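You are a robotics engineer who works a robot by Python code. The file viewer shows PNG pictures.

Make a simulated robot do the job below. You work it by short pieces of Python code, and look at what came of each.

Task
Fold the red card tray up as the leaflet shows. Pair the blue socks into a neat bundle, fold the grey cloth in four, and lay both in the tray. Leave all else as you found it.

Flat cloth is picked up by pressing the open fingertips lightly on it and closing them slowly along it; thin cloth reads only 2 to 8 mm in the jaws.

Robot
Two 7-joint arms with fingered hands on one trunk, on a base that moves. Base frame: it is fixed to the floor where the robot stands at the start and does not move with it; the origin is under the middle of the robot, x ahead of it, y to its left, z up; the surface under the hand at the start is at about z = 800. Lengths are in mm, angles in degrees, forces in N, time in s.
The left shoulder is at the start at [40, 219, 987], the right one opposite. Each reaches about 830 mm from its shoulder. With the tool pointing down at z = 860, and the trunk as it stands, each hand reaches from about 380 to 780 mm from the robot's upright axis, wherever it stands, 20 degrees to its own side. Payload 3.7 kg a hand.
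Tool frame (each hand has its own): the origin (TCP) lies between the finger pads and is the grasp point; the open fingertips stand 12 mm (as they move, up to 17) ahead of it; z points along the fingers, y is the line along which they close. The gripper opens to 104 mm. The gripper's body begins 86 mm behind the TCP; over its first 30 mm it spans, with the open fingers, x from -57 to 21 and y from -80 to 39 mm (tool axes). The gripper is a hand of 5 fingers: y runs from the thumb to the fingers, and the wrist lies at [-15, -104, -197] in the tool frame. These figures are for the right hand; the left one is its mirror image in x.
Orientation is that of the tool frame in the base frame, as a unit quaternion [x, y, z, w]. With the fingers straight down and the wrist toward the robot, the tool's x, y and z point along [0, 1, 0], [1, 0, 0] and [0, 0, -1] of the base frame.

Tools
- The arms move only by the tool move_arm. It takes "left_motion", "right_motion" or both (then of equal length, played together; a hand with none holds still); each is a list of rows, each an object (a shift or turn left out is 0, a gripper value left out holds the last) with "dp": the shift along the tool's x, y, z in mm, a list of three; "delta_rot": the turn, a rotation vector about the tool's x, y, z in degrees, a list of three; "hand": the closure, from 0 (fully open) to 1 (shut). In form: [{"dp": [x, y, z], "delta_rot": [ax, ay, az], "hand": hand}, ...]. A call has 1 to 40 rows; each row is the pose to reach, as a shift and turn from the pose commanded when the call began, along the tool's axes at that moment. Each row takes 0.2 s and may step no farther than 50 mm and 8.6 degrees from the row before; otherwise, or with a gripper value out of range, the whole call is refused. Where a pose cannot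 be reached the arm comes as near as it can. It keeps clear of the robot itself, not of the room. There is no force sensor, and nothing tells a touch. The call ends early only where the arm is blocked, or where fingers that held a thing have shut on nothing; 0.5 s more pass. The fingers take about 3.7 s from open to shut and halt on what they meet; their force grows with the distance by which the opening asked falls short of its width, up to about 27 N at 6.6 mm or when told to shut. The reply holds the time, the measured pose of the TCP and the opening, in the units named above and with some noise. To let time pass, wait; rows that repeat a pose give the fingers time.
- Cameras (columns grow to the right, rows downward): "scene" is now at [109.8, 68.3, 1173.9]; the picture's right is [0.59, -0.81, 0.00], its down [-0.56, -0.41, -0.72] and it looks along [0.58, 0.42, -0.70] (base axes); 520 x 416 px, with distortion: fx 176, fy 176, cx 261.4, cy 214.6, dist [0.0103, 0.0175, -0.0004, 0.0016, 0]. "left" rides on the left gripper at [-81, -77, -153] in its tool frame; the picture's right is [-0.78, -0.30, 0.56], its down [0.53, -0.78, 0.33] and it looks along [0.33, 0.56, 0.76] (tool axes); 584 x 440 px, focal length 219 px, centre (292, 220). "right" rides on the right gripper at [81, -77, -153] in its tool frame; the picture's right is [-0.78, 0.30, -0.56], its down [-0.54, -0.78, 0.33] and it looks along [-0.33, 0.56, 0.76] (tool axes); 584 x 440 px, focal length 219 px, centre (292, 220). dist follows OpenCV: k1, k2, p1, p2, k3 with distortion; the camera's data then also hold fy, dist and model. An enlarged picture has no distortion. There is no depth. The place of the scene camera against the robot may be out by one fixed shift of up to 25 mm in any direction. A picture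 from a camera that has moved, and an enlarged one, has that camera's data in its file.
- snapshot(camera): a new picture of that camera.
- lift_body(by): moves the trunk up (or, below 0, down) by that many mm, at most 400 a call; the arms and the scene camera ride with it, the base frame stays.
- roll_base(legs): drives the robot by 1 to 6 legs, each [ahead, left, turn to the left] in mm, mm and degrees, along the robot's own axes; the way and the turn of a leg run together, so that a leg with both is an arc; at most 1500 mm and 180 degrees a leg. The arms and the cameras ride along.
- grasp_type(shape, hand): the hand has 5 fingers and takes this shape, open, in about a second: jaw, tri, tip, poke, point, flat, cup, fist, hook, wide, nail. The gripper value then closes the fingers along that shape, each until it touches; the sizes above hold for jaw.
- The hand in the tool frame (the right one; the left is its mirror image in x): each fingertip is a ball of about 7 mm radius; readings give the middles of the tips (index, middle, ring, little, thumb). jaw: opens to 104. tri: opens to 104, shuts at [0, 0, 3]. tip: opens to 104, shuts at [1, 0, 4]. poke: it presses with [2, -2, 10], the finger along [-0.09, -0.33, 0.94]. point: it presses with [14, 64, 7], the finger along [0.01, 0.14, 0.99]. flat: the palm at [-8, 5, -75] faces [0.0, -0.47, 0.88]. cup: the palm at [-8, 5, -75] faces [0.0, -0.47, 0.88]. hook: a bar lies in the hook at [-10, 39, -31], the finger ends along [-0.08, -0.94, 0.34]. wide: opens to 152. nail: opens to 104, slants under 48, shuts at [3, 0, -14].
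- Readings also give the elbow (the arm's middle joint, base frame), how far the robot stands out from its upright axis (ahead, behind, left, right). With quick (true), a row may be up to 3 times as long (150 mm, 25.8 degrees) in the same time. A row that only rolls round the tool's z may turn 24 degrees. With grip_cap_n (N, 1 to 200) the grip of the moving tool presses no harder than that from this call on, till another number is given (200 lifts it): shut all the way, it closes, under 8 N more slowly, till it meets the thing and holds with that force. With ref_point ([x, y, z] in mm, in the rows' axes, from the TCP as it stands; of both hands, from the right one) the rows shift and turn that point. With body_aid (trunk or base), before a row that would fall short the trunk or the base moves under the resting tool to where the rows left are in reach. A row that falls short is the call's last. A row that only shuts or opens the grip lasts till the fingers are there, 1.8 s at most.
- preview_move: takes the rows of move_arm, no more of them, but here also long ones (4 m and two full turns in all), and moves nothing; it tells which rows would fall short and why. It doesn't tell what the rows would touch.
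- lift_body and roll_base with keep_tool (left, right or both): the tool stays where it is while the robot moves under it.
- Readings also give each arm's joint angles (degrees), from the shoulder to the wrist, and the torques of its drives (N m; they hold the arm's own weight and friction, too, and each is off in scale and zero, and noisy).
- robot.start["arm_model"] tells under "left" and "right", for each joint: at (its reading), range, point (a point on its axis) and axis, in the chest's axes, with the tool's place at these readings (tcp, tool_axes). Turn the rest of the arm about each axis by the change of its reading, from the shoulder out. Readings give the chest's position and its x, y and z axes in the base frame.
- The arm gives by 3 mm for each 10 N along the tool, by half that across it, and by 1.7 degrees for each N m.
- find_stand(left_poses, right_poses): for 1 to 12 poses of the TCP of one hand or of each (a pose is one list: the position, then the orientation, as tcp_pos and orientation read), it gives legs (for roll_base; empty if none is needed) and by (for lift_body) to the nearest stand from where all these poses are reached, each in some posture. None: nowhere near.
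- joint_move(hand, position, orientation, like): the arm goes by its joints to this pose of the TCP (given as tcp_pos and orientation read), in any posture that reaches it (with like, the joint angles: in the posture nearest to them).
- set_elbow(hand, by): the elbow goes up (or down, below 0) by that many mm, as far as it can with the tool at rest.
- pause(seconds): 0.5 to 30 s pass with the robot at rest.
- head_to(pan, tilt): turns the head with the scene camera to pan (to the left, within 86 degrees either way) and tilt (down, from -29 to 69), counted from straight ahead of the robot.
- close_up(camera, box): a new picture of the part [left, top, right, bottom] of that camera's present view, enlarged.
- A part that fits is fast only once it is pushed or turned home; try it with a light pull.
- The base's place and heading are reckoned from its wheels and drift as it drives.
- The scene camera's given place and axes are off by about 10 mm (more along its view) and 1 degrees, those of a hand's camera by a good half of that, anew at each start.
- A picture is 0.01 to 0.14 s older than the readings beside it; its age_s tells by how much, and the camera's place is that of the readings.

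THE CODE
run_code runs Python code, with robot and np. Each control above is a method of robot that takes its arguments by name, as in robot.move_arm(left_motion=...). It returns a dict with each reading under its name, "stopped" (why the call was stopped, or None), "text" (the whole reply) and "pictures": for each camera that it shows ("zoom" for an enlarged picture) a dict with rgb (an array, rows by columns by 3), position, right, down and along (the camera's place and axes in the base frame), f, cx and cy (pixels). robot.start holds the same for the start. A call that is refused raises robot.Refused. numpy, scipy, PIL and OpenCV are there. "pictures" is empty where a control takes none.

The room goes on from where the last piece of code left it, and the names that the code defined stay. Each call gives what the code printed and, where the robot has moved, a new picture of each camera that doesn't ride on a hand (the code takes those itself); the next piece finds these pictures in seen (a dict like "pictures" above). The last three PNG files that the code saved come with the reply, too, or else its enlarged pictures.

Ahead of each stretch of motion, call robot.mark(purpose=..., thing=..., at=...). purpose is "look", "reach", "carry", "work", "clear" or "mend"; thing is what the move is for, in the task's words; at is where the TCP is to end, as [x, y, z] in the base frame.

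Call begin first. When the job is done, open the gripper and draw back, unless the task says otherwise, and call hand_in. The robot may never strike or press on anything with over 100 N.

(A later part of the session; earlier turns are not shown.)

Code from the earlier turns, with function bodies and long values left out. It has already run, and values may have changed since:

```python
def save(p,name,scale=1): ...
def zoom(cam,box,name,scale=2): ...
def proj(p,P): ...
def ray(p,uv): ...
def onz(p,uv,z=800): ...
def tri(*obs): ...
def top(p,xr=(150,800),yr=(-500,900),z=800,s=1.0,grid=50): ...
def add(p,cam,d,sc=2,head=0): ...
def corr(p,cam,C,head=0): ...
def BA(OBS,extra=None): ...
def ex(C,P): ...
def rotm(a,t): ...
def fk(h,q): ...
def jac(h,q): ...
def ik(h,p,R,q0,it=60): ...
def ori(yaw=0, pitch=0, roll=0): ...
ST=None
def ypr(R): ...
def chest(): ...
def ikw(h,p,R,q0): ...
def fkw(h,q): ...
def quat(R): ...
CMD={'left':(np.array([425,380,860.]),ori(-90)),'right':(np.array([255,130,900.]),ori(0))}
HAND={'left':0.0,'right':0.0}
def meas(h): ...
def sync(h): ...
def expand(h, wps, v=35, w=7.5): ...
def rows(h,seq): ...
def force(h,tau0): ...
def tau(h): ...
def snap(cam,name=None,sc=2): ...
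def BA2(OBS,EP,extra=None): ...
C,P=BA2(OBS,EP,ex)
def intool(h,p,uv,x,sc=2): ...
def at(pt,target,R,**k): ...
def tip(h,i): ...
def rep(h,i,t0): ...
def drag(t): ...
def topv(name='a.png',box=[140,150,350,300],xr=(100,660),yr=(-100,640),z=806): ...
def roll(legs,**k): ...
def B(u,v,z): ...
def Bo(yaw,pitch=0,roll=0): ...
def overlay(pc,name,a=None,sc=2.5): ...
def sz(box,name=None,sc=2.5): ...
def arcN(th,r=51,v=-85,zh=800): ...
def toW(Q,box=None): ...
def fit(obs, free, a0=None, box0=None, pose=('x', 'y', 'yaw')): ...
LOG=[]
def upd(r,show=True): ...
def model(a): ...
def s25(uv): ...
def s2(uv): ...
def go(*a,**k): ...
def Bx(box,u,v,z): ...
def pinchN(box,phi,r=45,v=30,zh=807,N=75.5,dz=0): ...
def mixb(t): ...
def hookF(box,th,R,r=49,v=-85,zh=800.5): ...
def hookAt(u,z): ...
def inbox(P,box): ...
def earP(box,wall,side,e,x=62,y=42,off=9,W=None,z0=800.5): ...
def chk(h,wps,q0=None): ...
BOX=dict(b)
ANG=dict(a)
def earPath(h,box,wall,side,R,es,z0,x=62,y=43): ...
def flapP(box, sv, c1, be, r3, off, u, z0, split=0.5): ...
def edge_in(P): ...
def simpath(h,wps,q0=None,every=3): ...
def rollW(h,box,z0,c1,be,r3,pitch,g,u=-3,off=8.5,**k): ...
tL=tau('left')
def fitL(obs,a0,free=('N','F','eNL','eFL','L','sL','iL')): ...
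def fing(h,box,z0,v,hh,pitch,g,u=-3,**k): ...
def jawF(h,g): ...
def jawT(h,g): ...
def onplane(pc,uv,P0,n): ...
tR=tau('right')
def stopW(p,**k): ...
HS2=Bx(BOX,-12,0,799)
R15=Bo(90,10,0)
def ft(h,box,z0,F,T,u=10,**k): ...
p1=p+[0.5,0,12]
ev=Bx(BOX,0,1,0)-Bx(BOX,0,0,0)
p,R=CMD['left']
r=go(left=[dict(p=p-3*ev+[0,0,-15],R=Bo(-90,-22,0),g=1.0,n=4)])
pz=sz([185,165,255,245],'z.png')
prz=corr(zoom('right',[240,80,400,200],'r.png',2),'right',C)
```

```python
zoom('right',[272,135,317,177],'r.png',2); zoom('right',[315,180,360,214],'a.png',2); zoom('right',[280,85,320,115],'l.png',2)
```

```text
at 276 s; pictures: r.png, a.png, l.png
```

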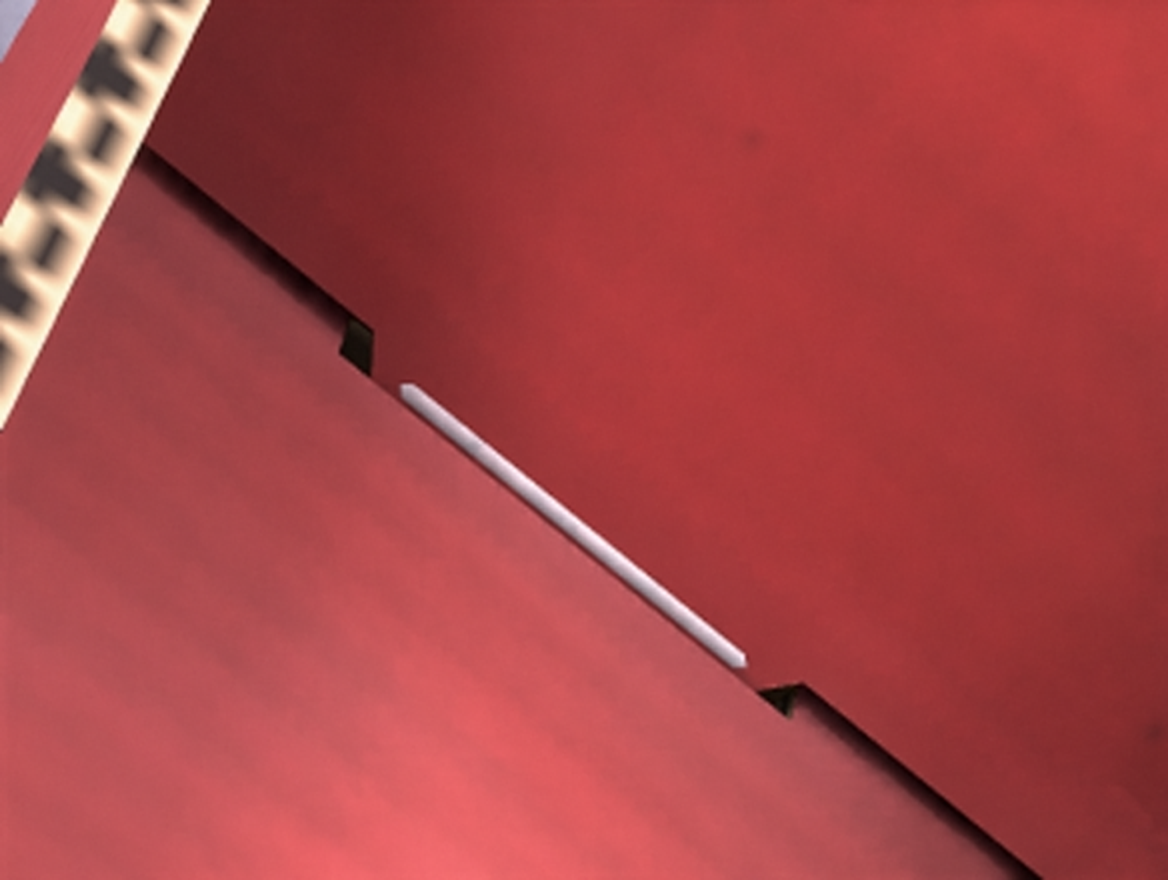

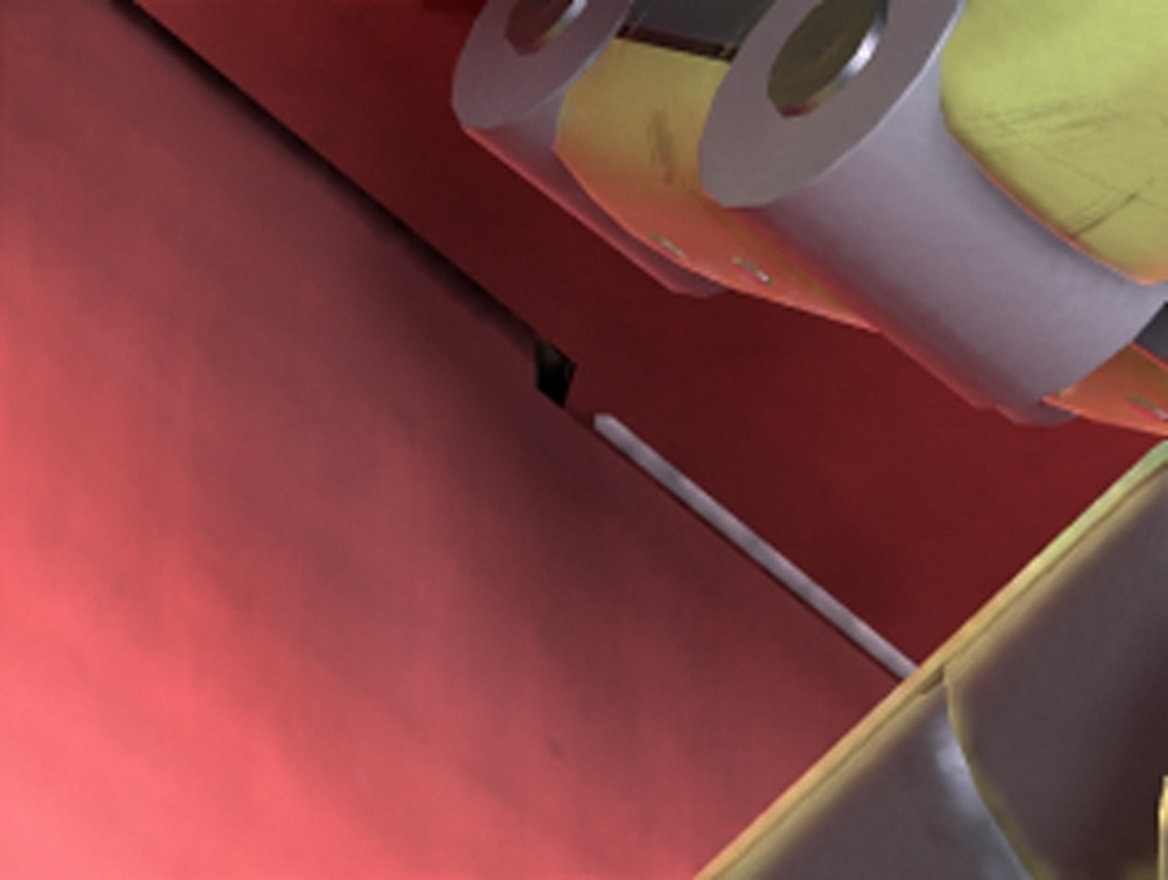

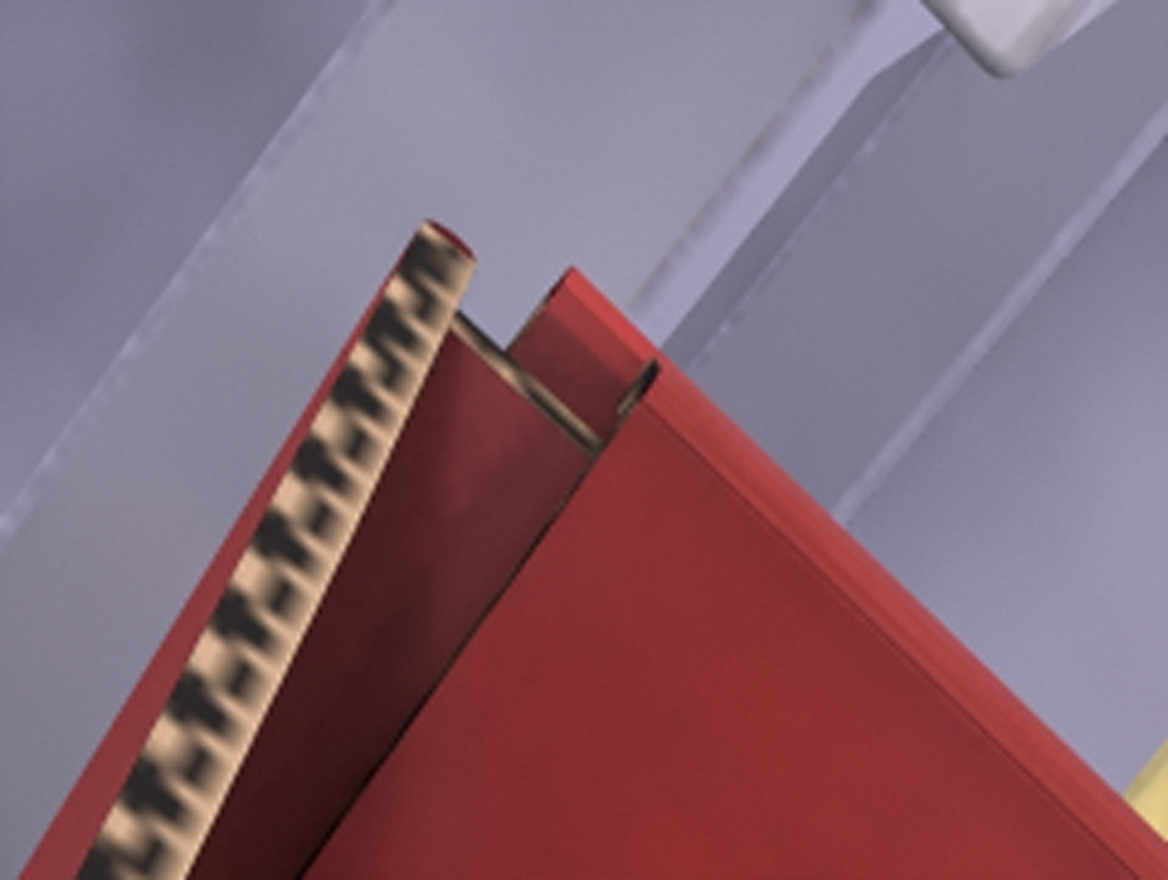

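```python
ks=set(LOG[-1].keys())
for i,r in enumerate(LOG):
    d=set(r.keys())-ks
    if d: print(i,r.get('time_s'),{k:r[k] for k in d})
obs=[(pz,2.5,{('L',3):(421,899),('N',2):(437,913),('floor',3):(497,1024),('slotLn',0):(541,818)}),
(prz,2,{('N',2):(404,97),('L',3):(437,107),('iL',0):(453,135),('slotLn',1):(313,527),('slotLn',0):(470,655),('slotLf',0):(698,842)})]
b,a=fit(obs,['N','L','sL'],a0=dict(ANG,N=84,L=87,sL=80,iL=100),box0=BOX,pose=('x','y','yaw','z'))
print(model(a)['sL'].round(1))
print(inbox(tip('right',0),b))
```

```text
2 96.7 {"right joints allow a turn about the tool's z of": [90.0, -80.0]}
3 97.7 {"right joints allow a turn about the tool's z of": [100.0, -70.0]}
4 99.6 {"right joints allow a turn about the tool's z of": [50.0, -80.0]}
5 100.7 {"right joints allow a turn about the tool's z of": [50.0, -90.0]}
6 103.8 {"right joints allow a turn about the tool's z of": [130.0, -60.0]}
7 105.7 {"right joints allow a turn about the tool's z of": [50.0, -70.0]}
8 112.6 {"right joints allow a turn about the tool's z of": [120.0, -40.0]}
10 117.6 {"right joints allow a turn about the tool's z of": [50.0, -10.0]}
11 118.3 {"right joints allow a turn about the tool's z of": [40.0, -10.0]}
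12 118.9 {"right joints allow a turn about the tool's z of": [40.0, -10.0]}
13 119.6 {"right joints allow a turn about the tool's z of": [40.0, -10.0]}
14 120.3 {"right joints allow a turn about the tool's z of": [40.0, -10.0]}
15 123.9 {"right joints allow a turn about the tool's z of": [40.0, -10.0]}
19 127.5 {"right joints allow a turn about the tool's z of": [30.0, -10.0]}
20 128.4 {"right joints allow a turn about the tool's z of": [30.0, -10.0]}
21 129.7 {"right joints allow a turn about the tool's z of": [30.0, 0.0]}
22 130.7 {'stopped in row 2 (right hand)': 'the arm was blocked; the commanded pose is now the measured one', "right joints allow a turn about the tool's z of": [30.0, -10.0]}
25 135.2 {"right joints allow a turn about the tool's z of": [130.0, -130.0]}
26 136.8 {'left hand out of reach, approached as far as the arm can': 'row 4 (row 4: the arm is stretched; short by 6.0 mm and 2.0 degrees)'}
28 139.8 {'left hand out of reach, approached as far as the arm can': 'row 2 (row 2: the arm is stretched; short by 3.0 mm and 0.0 degrees)'}
29 140.7 {"right joints allow a turn about the tool's z of": [150.0, -40.0], 'left hand out of reach, approached as far as the arm can': 'row 2 (row 2: the arm is stretched; short by 5.0 mm and 1.0 degrees)'}
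31 144.2 {"right joints allow a turn about the tool's z of": [90.0, -80.0]}
32 146.4 {"right joints allow a turn about the tool's z of": [80.0, -80.0]}
35 154.5 {"right joints allow a turn about the tool's z of": [50.0, -30.0]}
39 163.3 {"right joints allow a turn about the tool's z of": [70.0, -40.0]}
40 164.6 {"right joints allow a turn about the tool's z of": [90.0, -60.0]}
41 166.9 {"right joints allow a turn about the tool's z of": [70.0, -40.0]}
43 175.1 {"right joints allow a turn about the tool's z of": [80.0, -50.0]}
44 177.2 {"right joints allow a turn about the tool's z of": [110.0, -90.0]}
45 178.9 {"right joints allow a turn about the tool's z of": [120.0, -100.0]}
46 180.0 {"right joints allow a turn about the tool's z of": [130.0, -100.0]}
47 182.6 {"right joints allow a turn about the tool's z of": [90.0, -60.0]}
48 184.7 {"right joints allow a turn about the tool's z of": [120.0, -40.0]}
50 190.0 {"right joints allow a turn about the tool's z of": [140.0, -80.0]}
51 193.6 {"right joints allow a turn about the tool's z of": [130.0, -200.0]}
52 196.1 {"right joints allow a turn about the tool's z of": [130.0, -200.0]}
53 200.1 {"right joints allow a turn about the tool's z of": [220.0, -40.0]}
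56 206.7 {"right joints allow a turn about the tool's z of": [200.0, -30.0]}
73 244.4 {"right joints allow a turn about the tool's z of": [170.0, -40.0]}
75 247.3 {"right joints allow a turn about the tool's z of": [150.0, -30.0]}
76 249.0 {"right joints allow a turn about the tool's z of": [30.0, -40.0]}
77 250.7 {"right joints allow a turn about the tool's z of": [150.0, -30.0]}
79 254.3 {"right joints allow a turn about the tool's z of": [30.0, -50.0]}
90 274.4 {"right joints allow a turn about the tool's z of": [30.0, -50.0]}
rms px 6.5 {'c': [293.7, 270.7], 'yaw': 6.6, 'z': 804.0} {'N': 85.0, 'eNL': -7.0, 'eNR': 77.8, 'leaf': 0.0, 'F': 67.0, 'eFL': 0.6, 'eFR': 77.6, 'L': 89.7, 'sL': 78.2, 'iL': 100.0}
[[-89.5 148.9  63.5]
 [ 89.5 148.9  63.5]
 [ 89.  142.   65. ]
 [-89.  142.   65. ]]
[-21.1  -3.  806.1]
at 276 s; pictures: none, as the robot has not moved
```

```python
p,R=CMD['left']; pm=meas('left')[0]
w=[dict(p=pm,R=R,g=0.74,n=3)]+[fing('left',BOX,807,v,hh,pp,0.7,u=8,n=n) for v,hh,pp,n in((134,52,-5,2),(137,76,12,2),(153,82,28,2))]
robot.mark(purpose='reach',thing='top of the left end wall of the red card tray',at=w[-1]['p'].round().tolist())
r=go(left=w)
for i in range(5): print((inbox(tip('left',i),BOX)-[0,0,807]).round(1))
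pz=sz([185,165,255,245],'z.png'); prz=corr(zoom('right',[240,80,400,200],'r.png',2),'right',C); plz=corr(zoom('left',[230,150,470,330],'l.png',2),'left',C)
```

```text
T [181.  58.]
T [183.  68.]
T [195.  61.]
left [268.  439.2 881.4] err [-0.2  0.9 -0.2] ypr [-85.   27.9   0.4] w 31.8 q [ 39.  43. -26.  76. 112. -82. -74.]
right [275.9 262.8 809.3] err [ 1.1  0.1 13.3] ypr [94.9 11.  -0.4] w 0.0 q [ 65.  18. -76.  67. 107. -57. -62.]
t 278.7
[ -8.8 154.4  81.4]
[  7.3 153.8  82.2]
[ 24.8 157.3  85.4]
[ 39.5 161.   96.9]
[ -3.2 195.3  61.6]
at 279 s; pictures: scene, z.png, r.png, l.png
```

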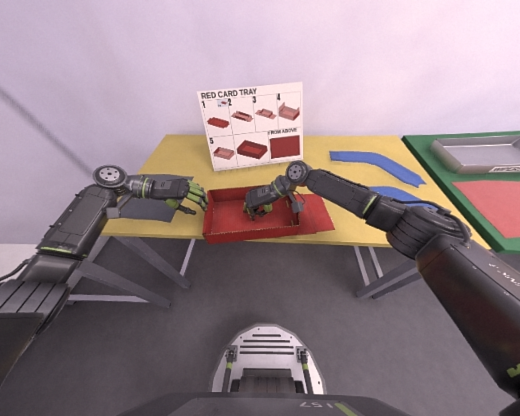

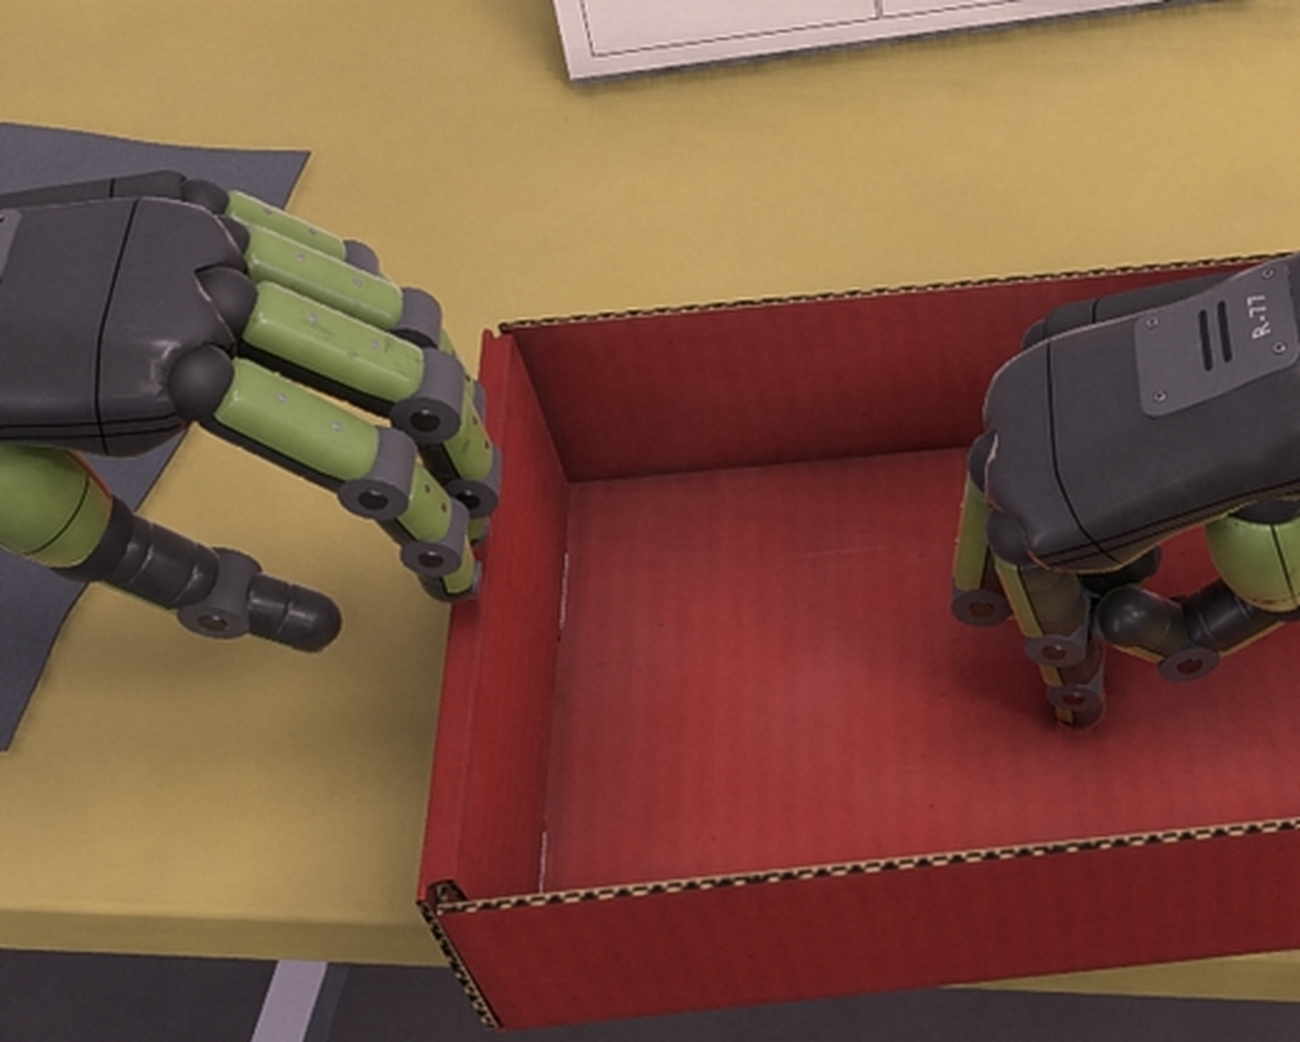

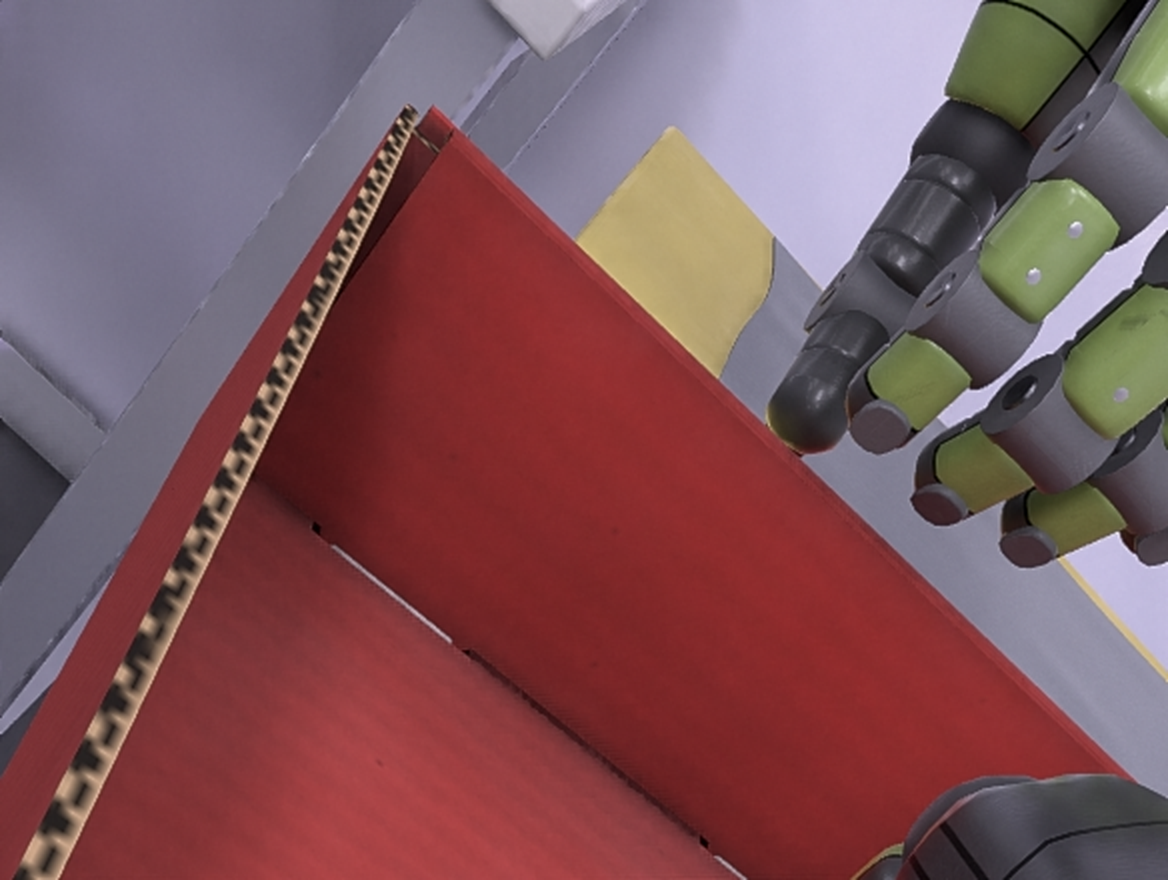

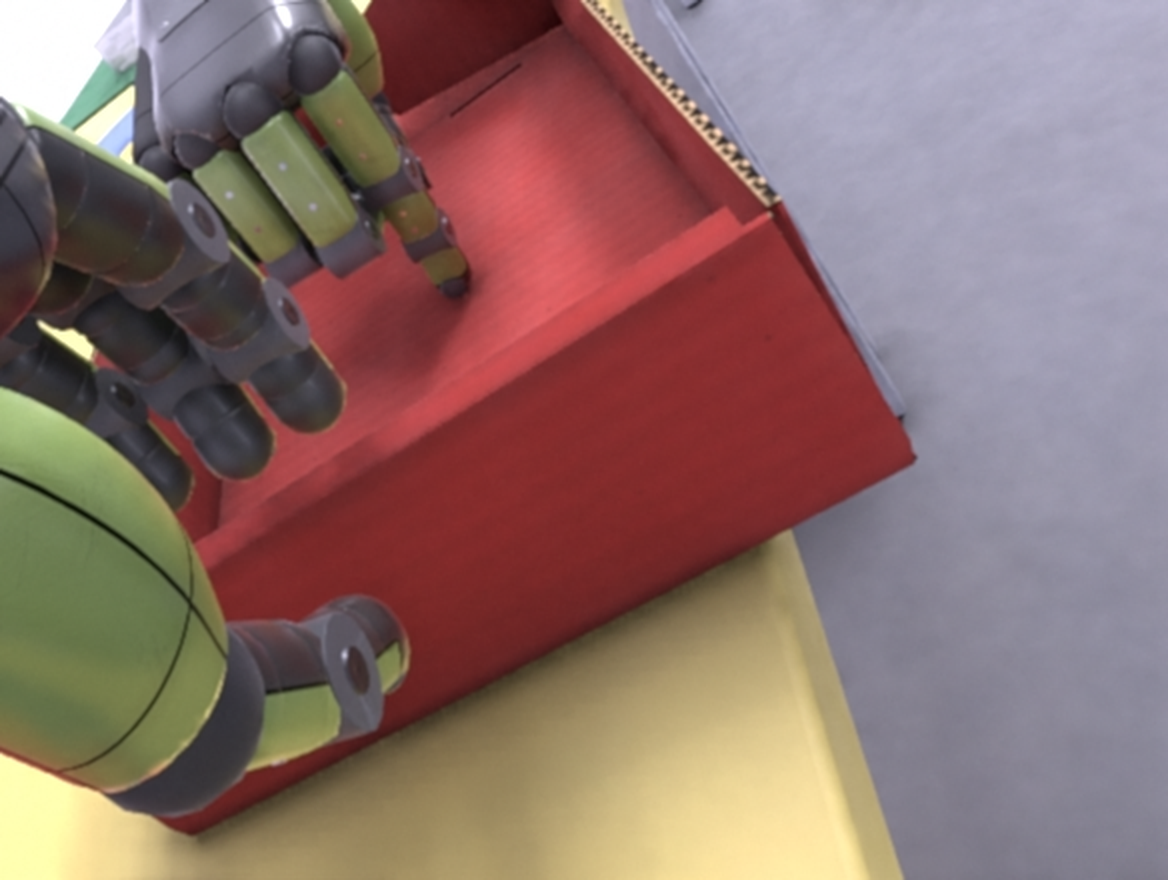

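```python
tL=tau('left')
w=[fing('left',BOX,807,151.5,hh,28,0.7,u=8,n=n) for hh,n in((73,2),(59,3))]
robot.mark(purpose='work',thing='top of the left end wall of the red card tray',at=w[-1]['p'].round().tolist())
r=go(left=w)
rep('left',1,tL)
for i in range(5): print((inbox(tip('left',i),BOX)-[0,0,807]).round(1))
pz=sz([185,165,255,245],'z.png'); prz=corr(zoom('right',[240,80,400,200],'r.png',2),'right',C); zoom('right',[272,135,317,177],'a.png',2)
```

```text
T [194.  52.]
T [194.  38.]
left [268.3 437.9 869.1] err [-0.   1.1 10.5] ypr [-85.3  29.    1.2] w 34.2 q [ 38.  42. -25.  74. 112. -82. -77.]
right [275.7 262.1 809.6] err [ 0.9 -0.6 13.6] ypr [94.8 11.  -0.6] w 0.0 q [ 65.  18. -76.  67. 107. -57. -62.]
t 280.2
e [-0.   1.1 10.5] F [-1.5  1.3 18.2] tip [281.3 416.2 878.3] [ -5.2  23.8   4.6  -0.1 -22.7   2.4] ypr [-85.3  29.    1.2]
[ -8.2 152.   69.5]
[  8.  152.3  71.3]
[ 24.9 156.2  73.8]
[ 39.5 160.2  85.3]
[ -2.9 193.7  49. ]
at 280 s; pictures: scene, z.png, r.png, a.png
```

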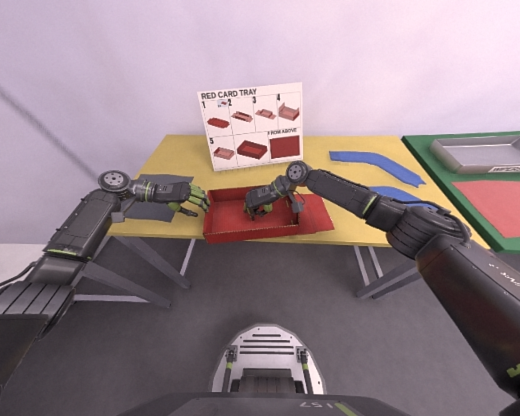

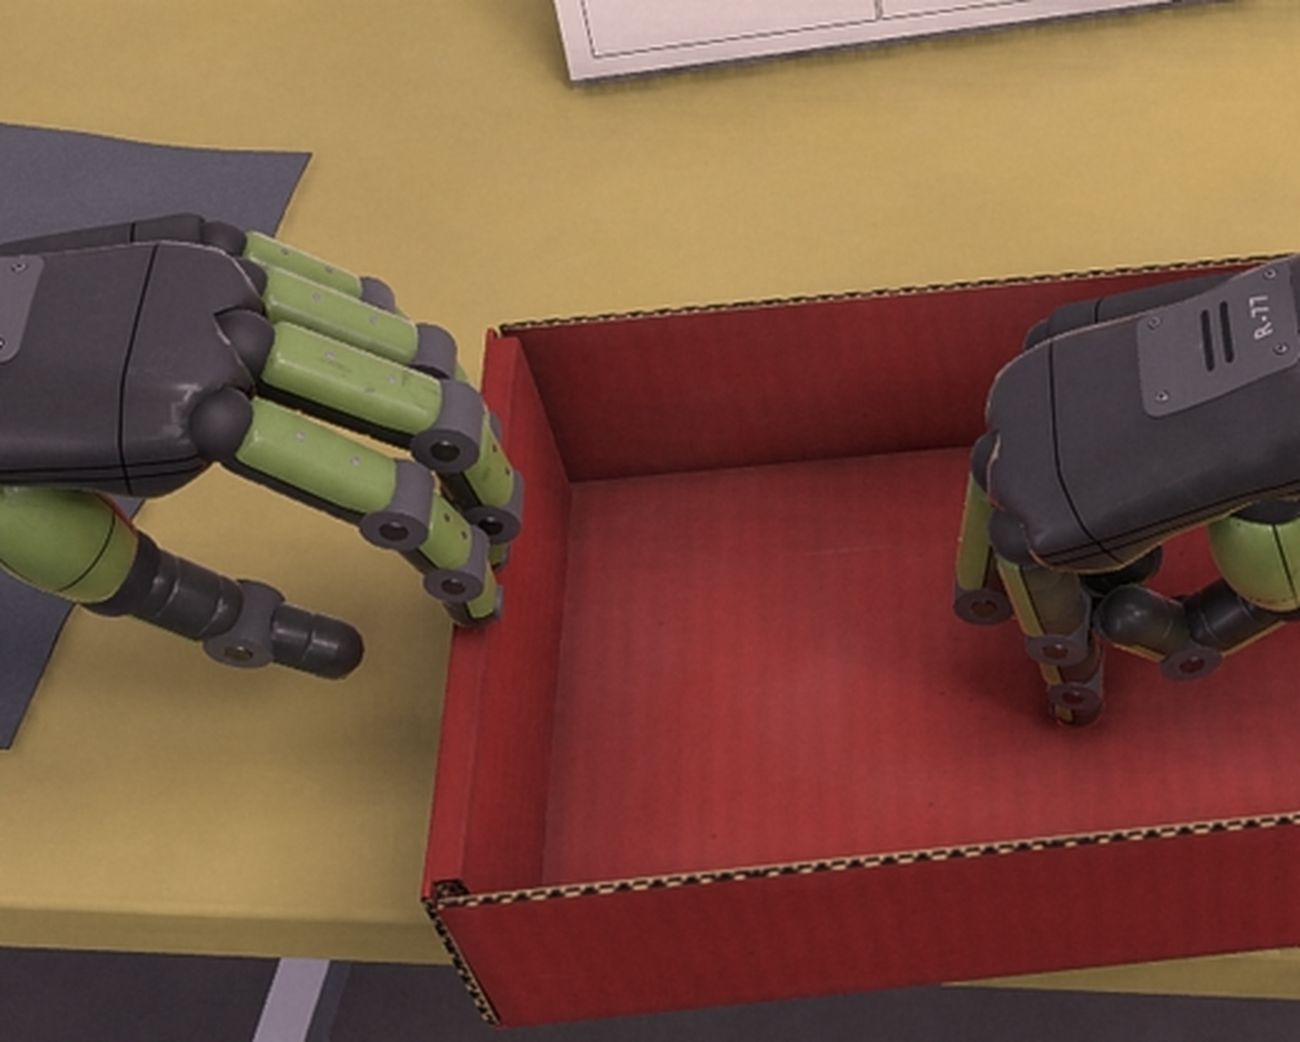

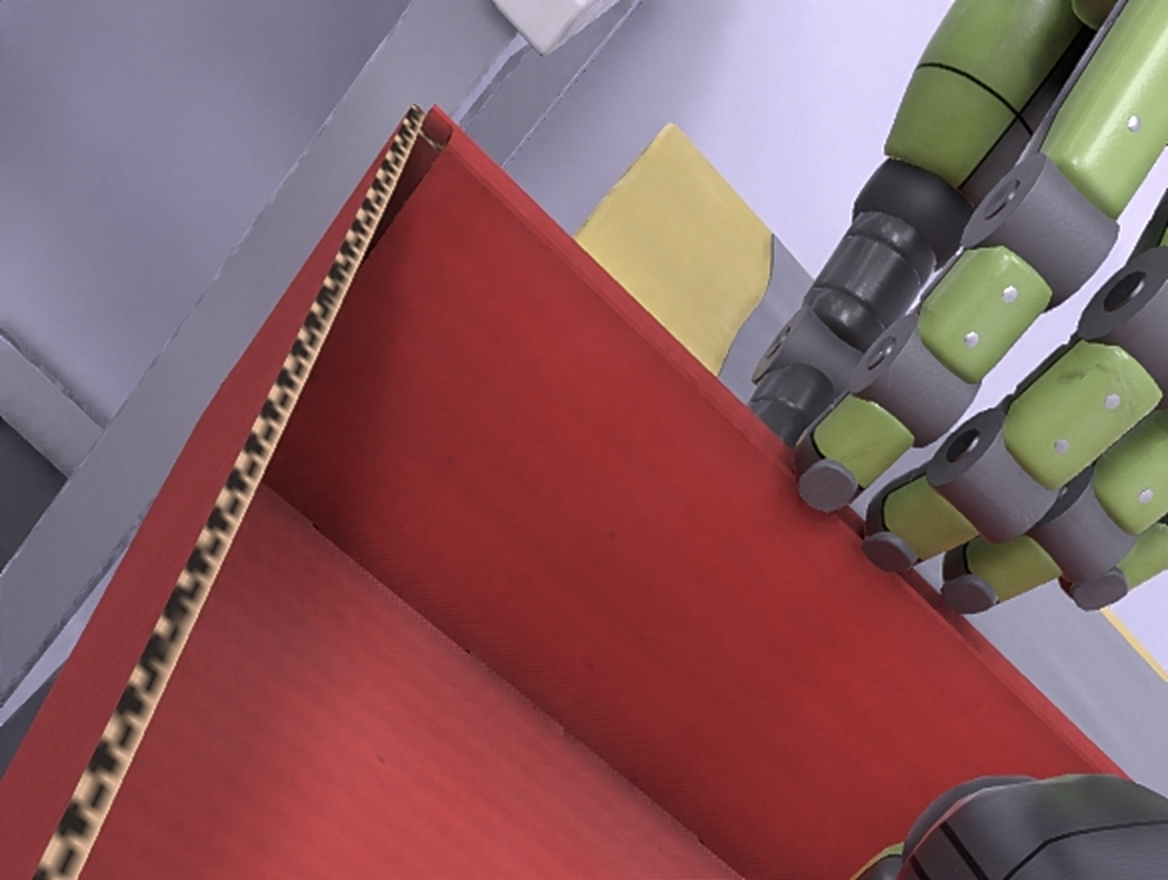

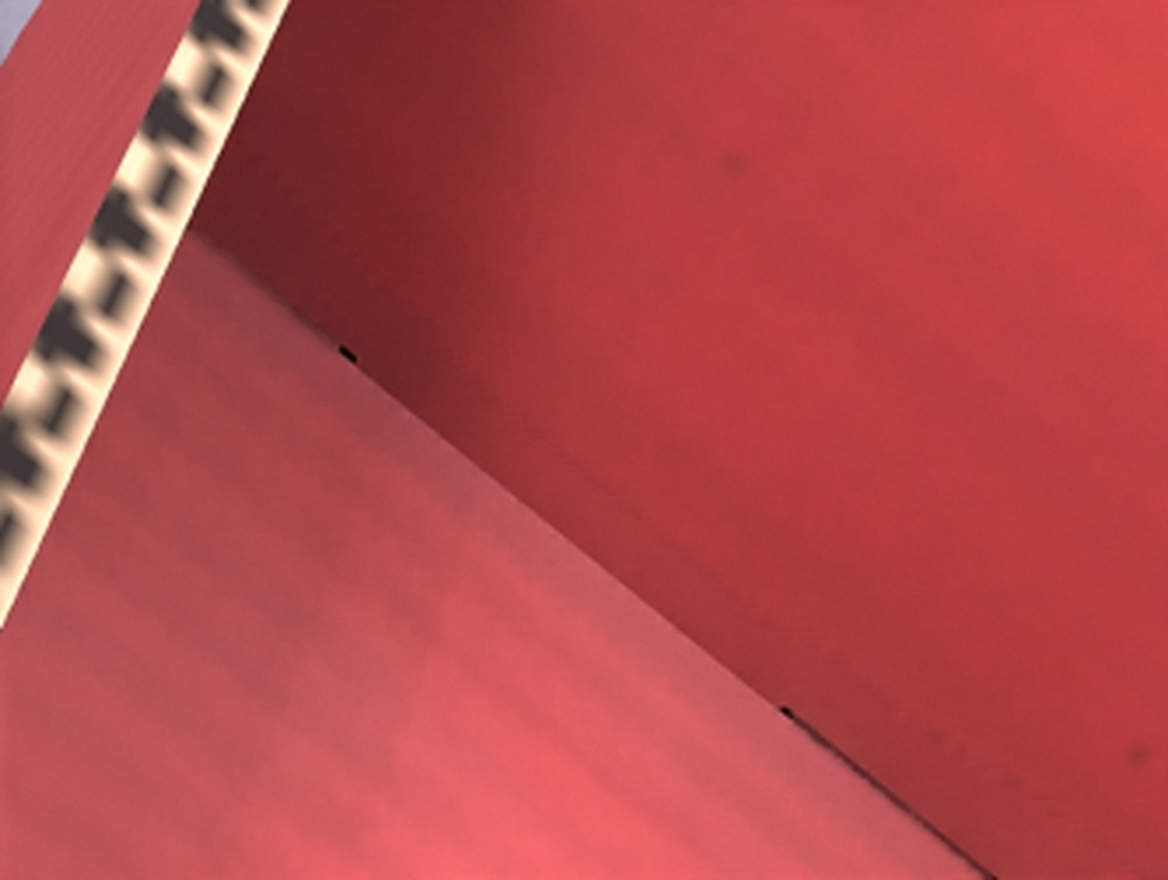

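```python
BOX.update(c=np.array([287.5,266.0]),yaw=5.2)
BOXR=dict(BOX,c=np.array([273.,262.]),yaw=-9.)
TH=np.array([1.2,-29.6,-13.7])
RnR=ori(BOXR['yaw']+80,35,0); RsR=ori(BOXR['yaw']+78,14,0)
stR=dict(p=Bx(BOXR,-66,-272,866),R=RsR)
RHL=Bo(-74,0,0); hl=dict(p=Bx(BOX,-4,40,892),R=RHL)
wr=[dict(p=HS2+[0,0,40],R=R15,v=45),dict(p=Bx(BOX,-18,-40,886),R=Bo(88,10,0),v=45),dict(p=Bx(BOX,-60,-165,892),R=Bo(76,12,0),v=42),dict(stR,v=42)]
wpsR=[at(TH,Bx(BOXR,-72,-296,787),RnR),at(TH,Bx(BOXR,-70,-264,787),RnR)]+[at(TH,flapP(BOXR,-1,c,b_,45,9,-70,798.5),RnR) for c,b_ in((30,0),(60,0),(90,0),(90,60))]
simpath('right',wr+wpsR,every=4)
pL=CMD['left'][0]
wl=[dict(p=pL+[0,0,36],R=CMD['left'][1],n=2),dict(p=(pL+hl['p'])/2+[0,0,26],R=Bo(-82,14,0),n=3,g=0.45),dict(hl,n=3,g=0.3)]
simpath('left',wl+[dict(p=Bx(BOX,-4,40,790),R=RHL),dict(p=Bx(BOXR,-4,40,790),R=ori(BOXR['yaw']-74,0,0))],every=4)
```

```text
0 [275. 263. 839.] [ 68.  18. -76.  69. 107. -59. -58.] elbow [  93.  -78. 1028.] err 0.0
4 [258. 160. 889.] [ 69.  38. -73.  88. 108. -58. -50.] elbow [  51. -179. 1051.] err 0.0
8 [191.  35. 875.] [ 58.  67. -69. 109. 112. -46. -49.] elbow [ -74. -282. 1070.] err 0.0
12 [167.  11. 793.] [  28.   69.  -60.   97.  157.  -41. -108.] elbow [-124. -285. 1026.] err 0.0
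16 [179.  72. 877.] [ 44.  70. -66. 111. 145. -31. -85.] elbow [-102. -288. 1051.] err 0.0
20 [194. 171. 912.] [ 64.  58. -83. 115. 122. -17. -54.] elbow [ -28. -255. 1059.] err 0.0
21 [198. 194. 904.] [ 67.  54. -88. 114. 118. -13. -49.] elbow [  -8. -242. 1059.] err 0.0
0 [268. 437. 877.] [ 39.  42. -26.  74. 112. -83. -75.] elbow [-23. 647. 964.] err 0.0
4 [274. 371. 901.] [ 47.  41. -36.  91.  94. -73. -47.] elbow [  1. 640. 982.] err 0.0
8 [280. 305. 858.] [ 53.  31. -50.  91.  73. -73. -25.] elbow [ 40. 593. 982.] err 0.0
12 [275. 302. 790.] [ 50.  28. -52.  80.  80. -71. -48.] elbow [ 38. 575. 963.] err 0.0
at 280 s; pictures: none, as the robot has not moved
```

```python
robot.mark(purpose='reach',thing='floor and right end flap of the red card tray',at=hl['p'].round().tolist())
go(left=wl,right=wr)
r=upd(robot.set_elbow(hand='right',by=-70),False); print(r['right_elbow'],np.round(r['right_joint angles']))
upd(robot.grasp_type(shape='wide',hand='left'),False); HAND['left']=0; sync('left')
upd(robot.grasp_type(shape='nail',hand='right'),False); HAND['right']=0; sync('right')
simpath('right',wpsR,every=4)
pz=sz([165,110,345,275],'z.png'); pl=snap('left','l.png'); pr=snap('right','r.png')
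```

```text
left [279.3 305.7 892. ] err [-0.6  0.2  0. ] ypr [-68.4   0.1   0.3] w 72.3 q [ 56.  32. -48.  94.  74. -77. -21.]
right [163.8   2.3 863.8] err [-1.5 -1.4 -2.2] ypr [68.9 14.1 -0.1] w 0.0 q [ 52.  77. -68. 115. 116. -40. -54.]
t 283.2
[-135.0, -283.0, 1018.1] [ 18.  67. -26. 115. 103. -54. -47.]
0 [165.   5. 840.] [ 12.  65. -24. 110. 110. -50. -60.] elbow [-146. -280. 1000.] err 0.0
4 [175.  48. 823.] [  8.  54. -22. 104. 120. -49. -77.] elbow [-149. -249.  948.] err 0.0
8 [186. 119. 910.] [ 25.  54. -33. 116. 106. -42. -49.] elbow [ -96. -247.  966.] err 0.0
11 [198. 194. 904.] [ 33.  44. -43. 115.  89. -39. -34.] elbow [ -50. -206.  943.] err 0.0
at 287 s; pictures: scene, z.png, l.png, r.png
```

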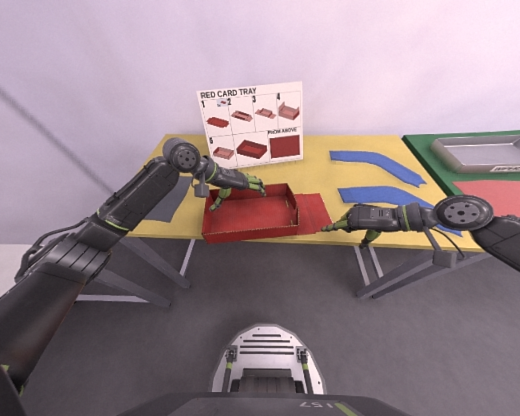

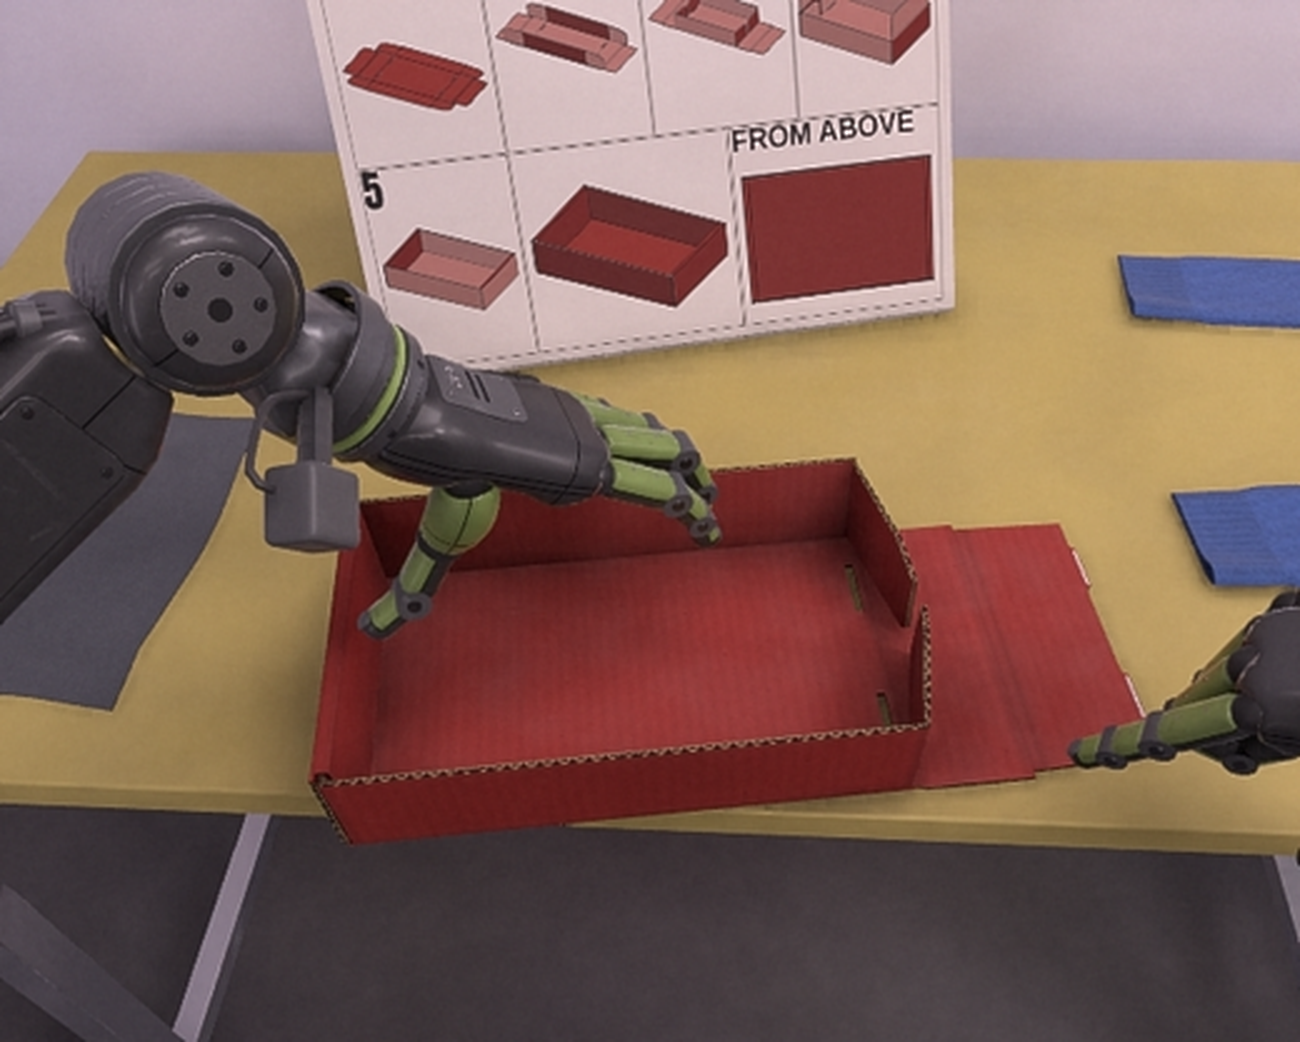

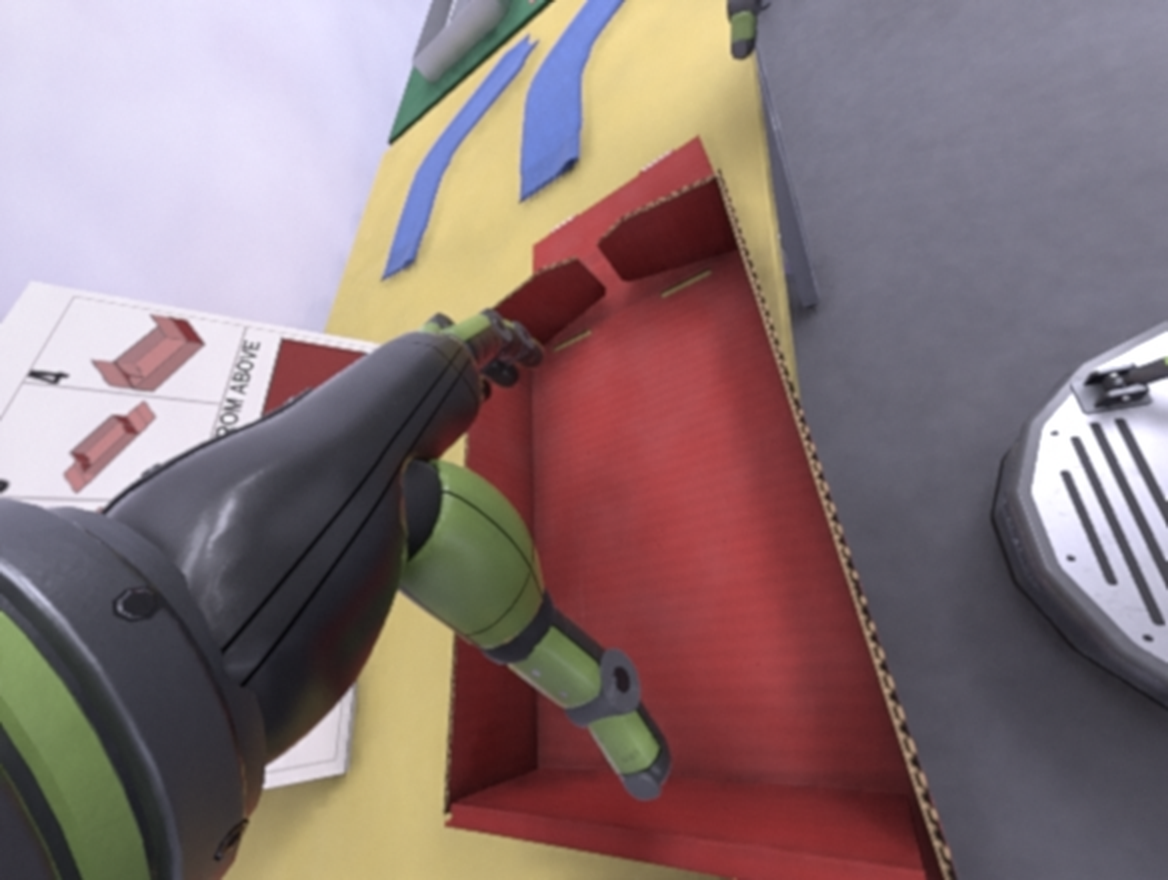

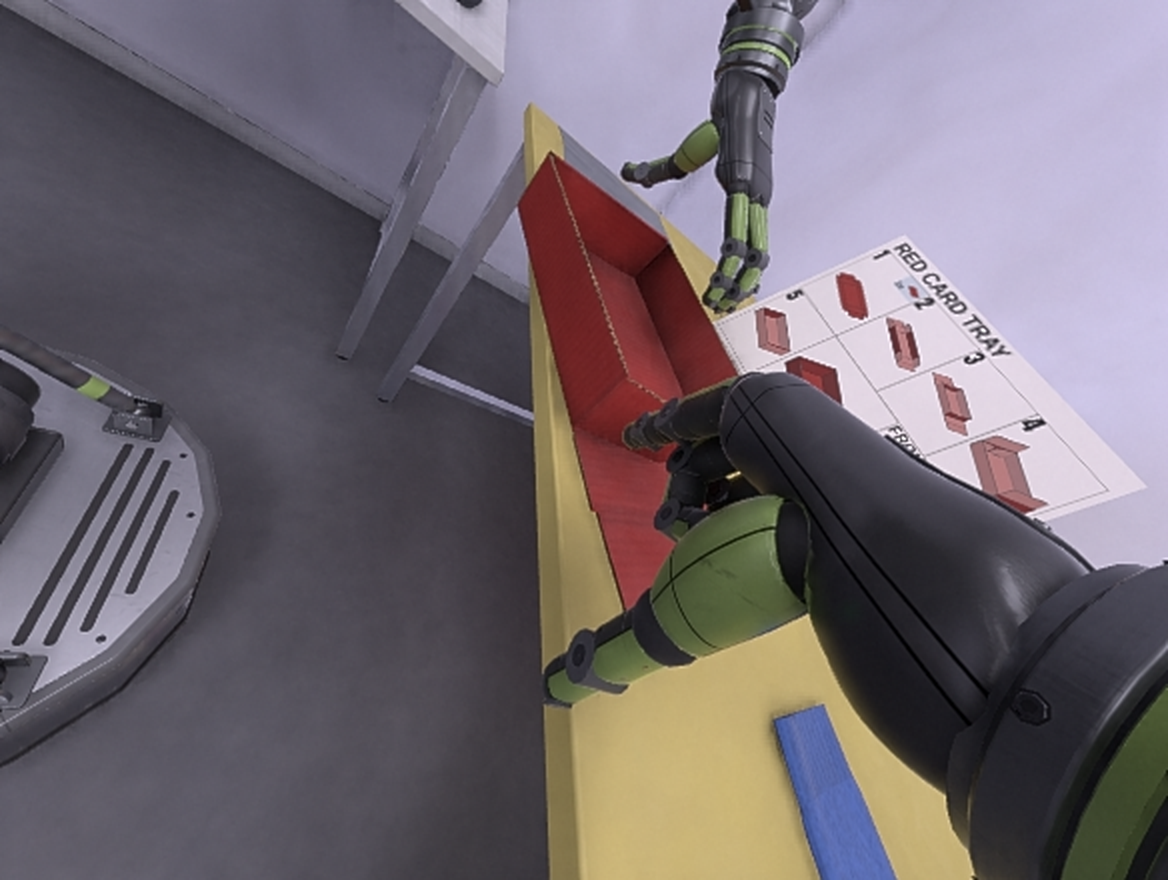

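```python
d={('slotRn',0):(877,693),('slotRf',1):(845,565),('slotRf',0):(857,611),('iR',2):(1060,523),('floor',3):(351,843),('R',3):(1036,777),('N',3):(928,725),('N',2):(324,783),('F',3):(855,461),('F',2):(366,502),('floor',1):(848,537),('eNR',3):(925,608)}
b,a=fit([(pz,2.5,d)],['N','F','eNR'],a0=dict(ANG,N=86,F=86),box0=BOX,pose=('x','y','yaw','z'))
BOX=dict(b); ANG=dict(a,L=90,sL=90,iL=90,eNL=90,eFL=90)
tL=tau('left'); tR=tau('right')
def lerpbox(b0,b1,t): return dict(b0,c=b0['c']+(b1['c']-b0['c'])*t,yaw=b0['yaw']+(b1['yaw']-b0['yaw'])*t)
def holdL(box,z,**k): return dict(p=Bx(box,-4,40,z),R=ori(box['yaw']-74,0,0),**k)
wl=[holdL(BOX,812,v=42),holdL(BOX,790,n=2),holdL(BOX,790,n=1)]+[holdL(lerpbox(BOX,dict(BOXR,yaw=-10.),t),790) for t in np.linspace(0,1,6)[1:]]
wr=[dict(at(TH,Bx(BOXR,-72,-300,832),RnR),g=0.54,n=10)]
robot.mark(purpose='carry',thing='red card tray',at=wl[-1]['p'].round().tolist())
go(left=wl,right=wr,grip_cap_n=200)
rep('left',1,tL)
pz=sz([185,130,365,290],'z.png'); pr=snap('right','r.png')
```

```text
rms px 2.53 {'c': [292.1, 268.4], 'yaw': 5.0, 'z': 798.9} {'N': 87.7, 'eNL': -7.0, 'eNR': 77.2, 'leaf': 0.0, 'F': 88.1, 'eFL': 0.6, 'eFR': 77.6}
left [278.1 300.5 799.5] err [ 2.1 -1.6  9.5] ypr [-83.    1.1   0.4] w 152.1 q [ 50.  28. -51.  81.  79. -72. -47.]
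right [167.    8.2 837.6] err [ 0.5  1.3 -0.2] ypr [70.7 35.2 -0. ] w 46.8 q [  2.  57. -13. 103. 125. -54. -79.]
t 290.3
e [ 2.1 -1.6  9.5] F [ 4.6  0.8 14.9] tip [298.8 217.7 814.7] [ -6.2  82.4 -15.    0.2 -83.8 -15.9] ypr [-83.    1.1   0.4]
at 290 s; pictures: scene, z.png, r.png
```

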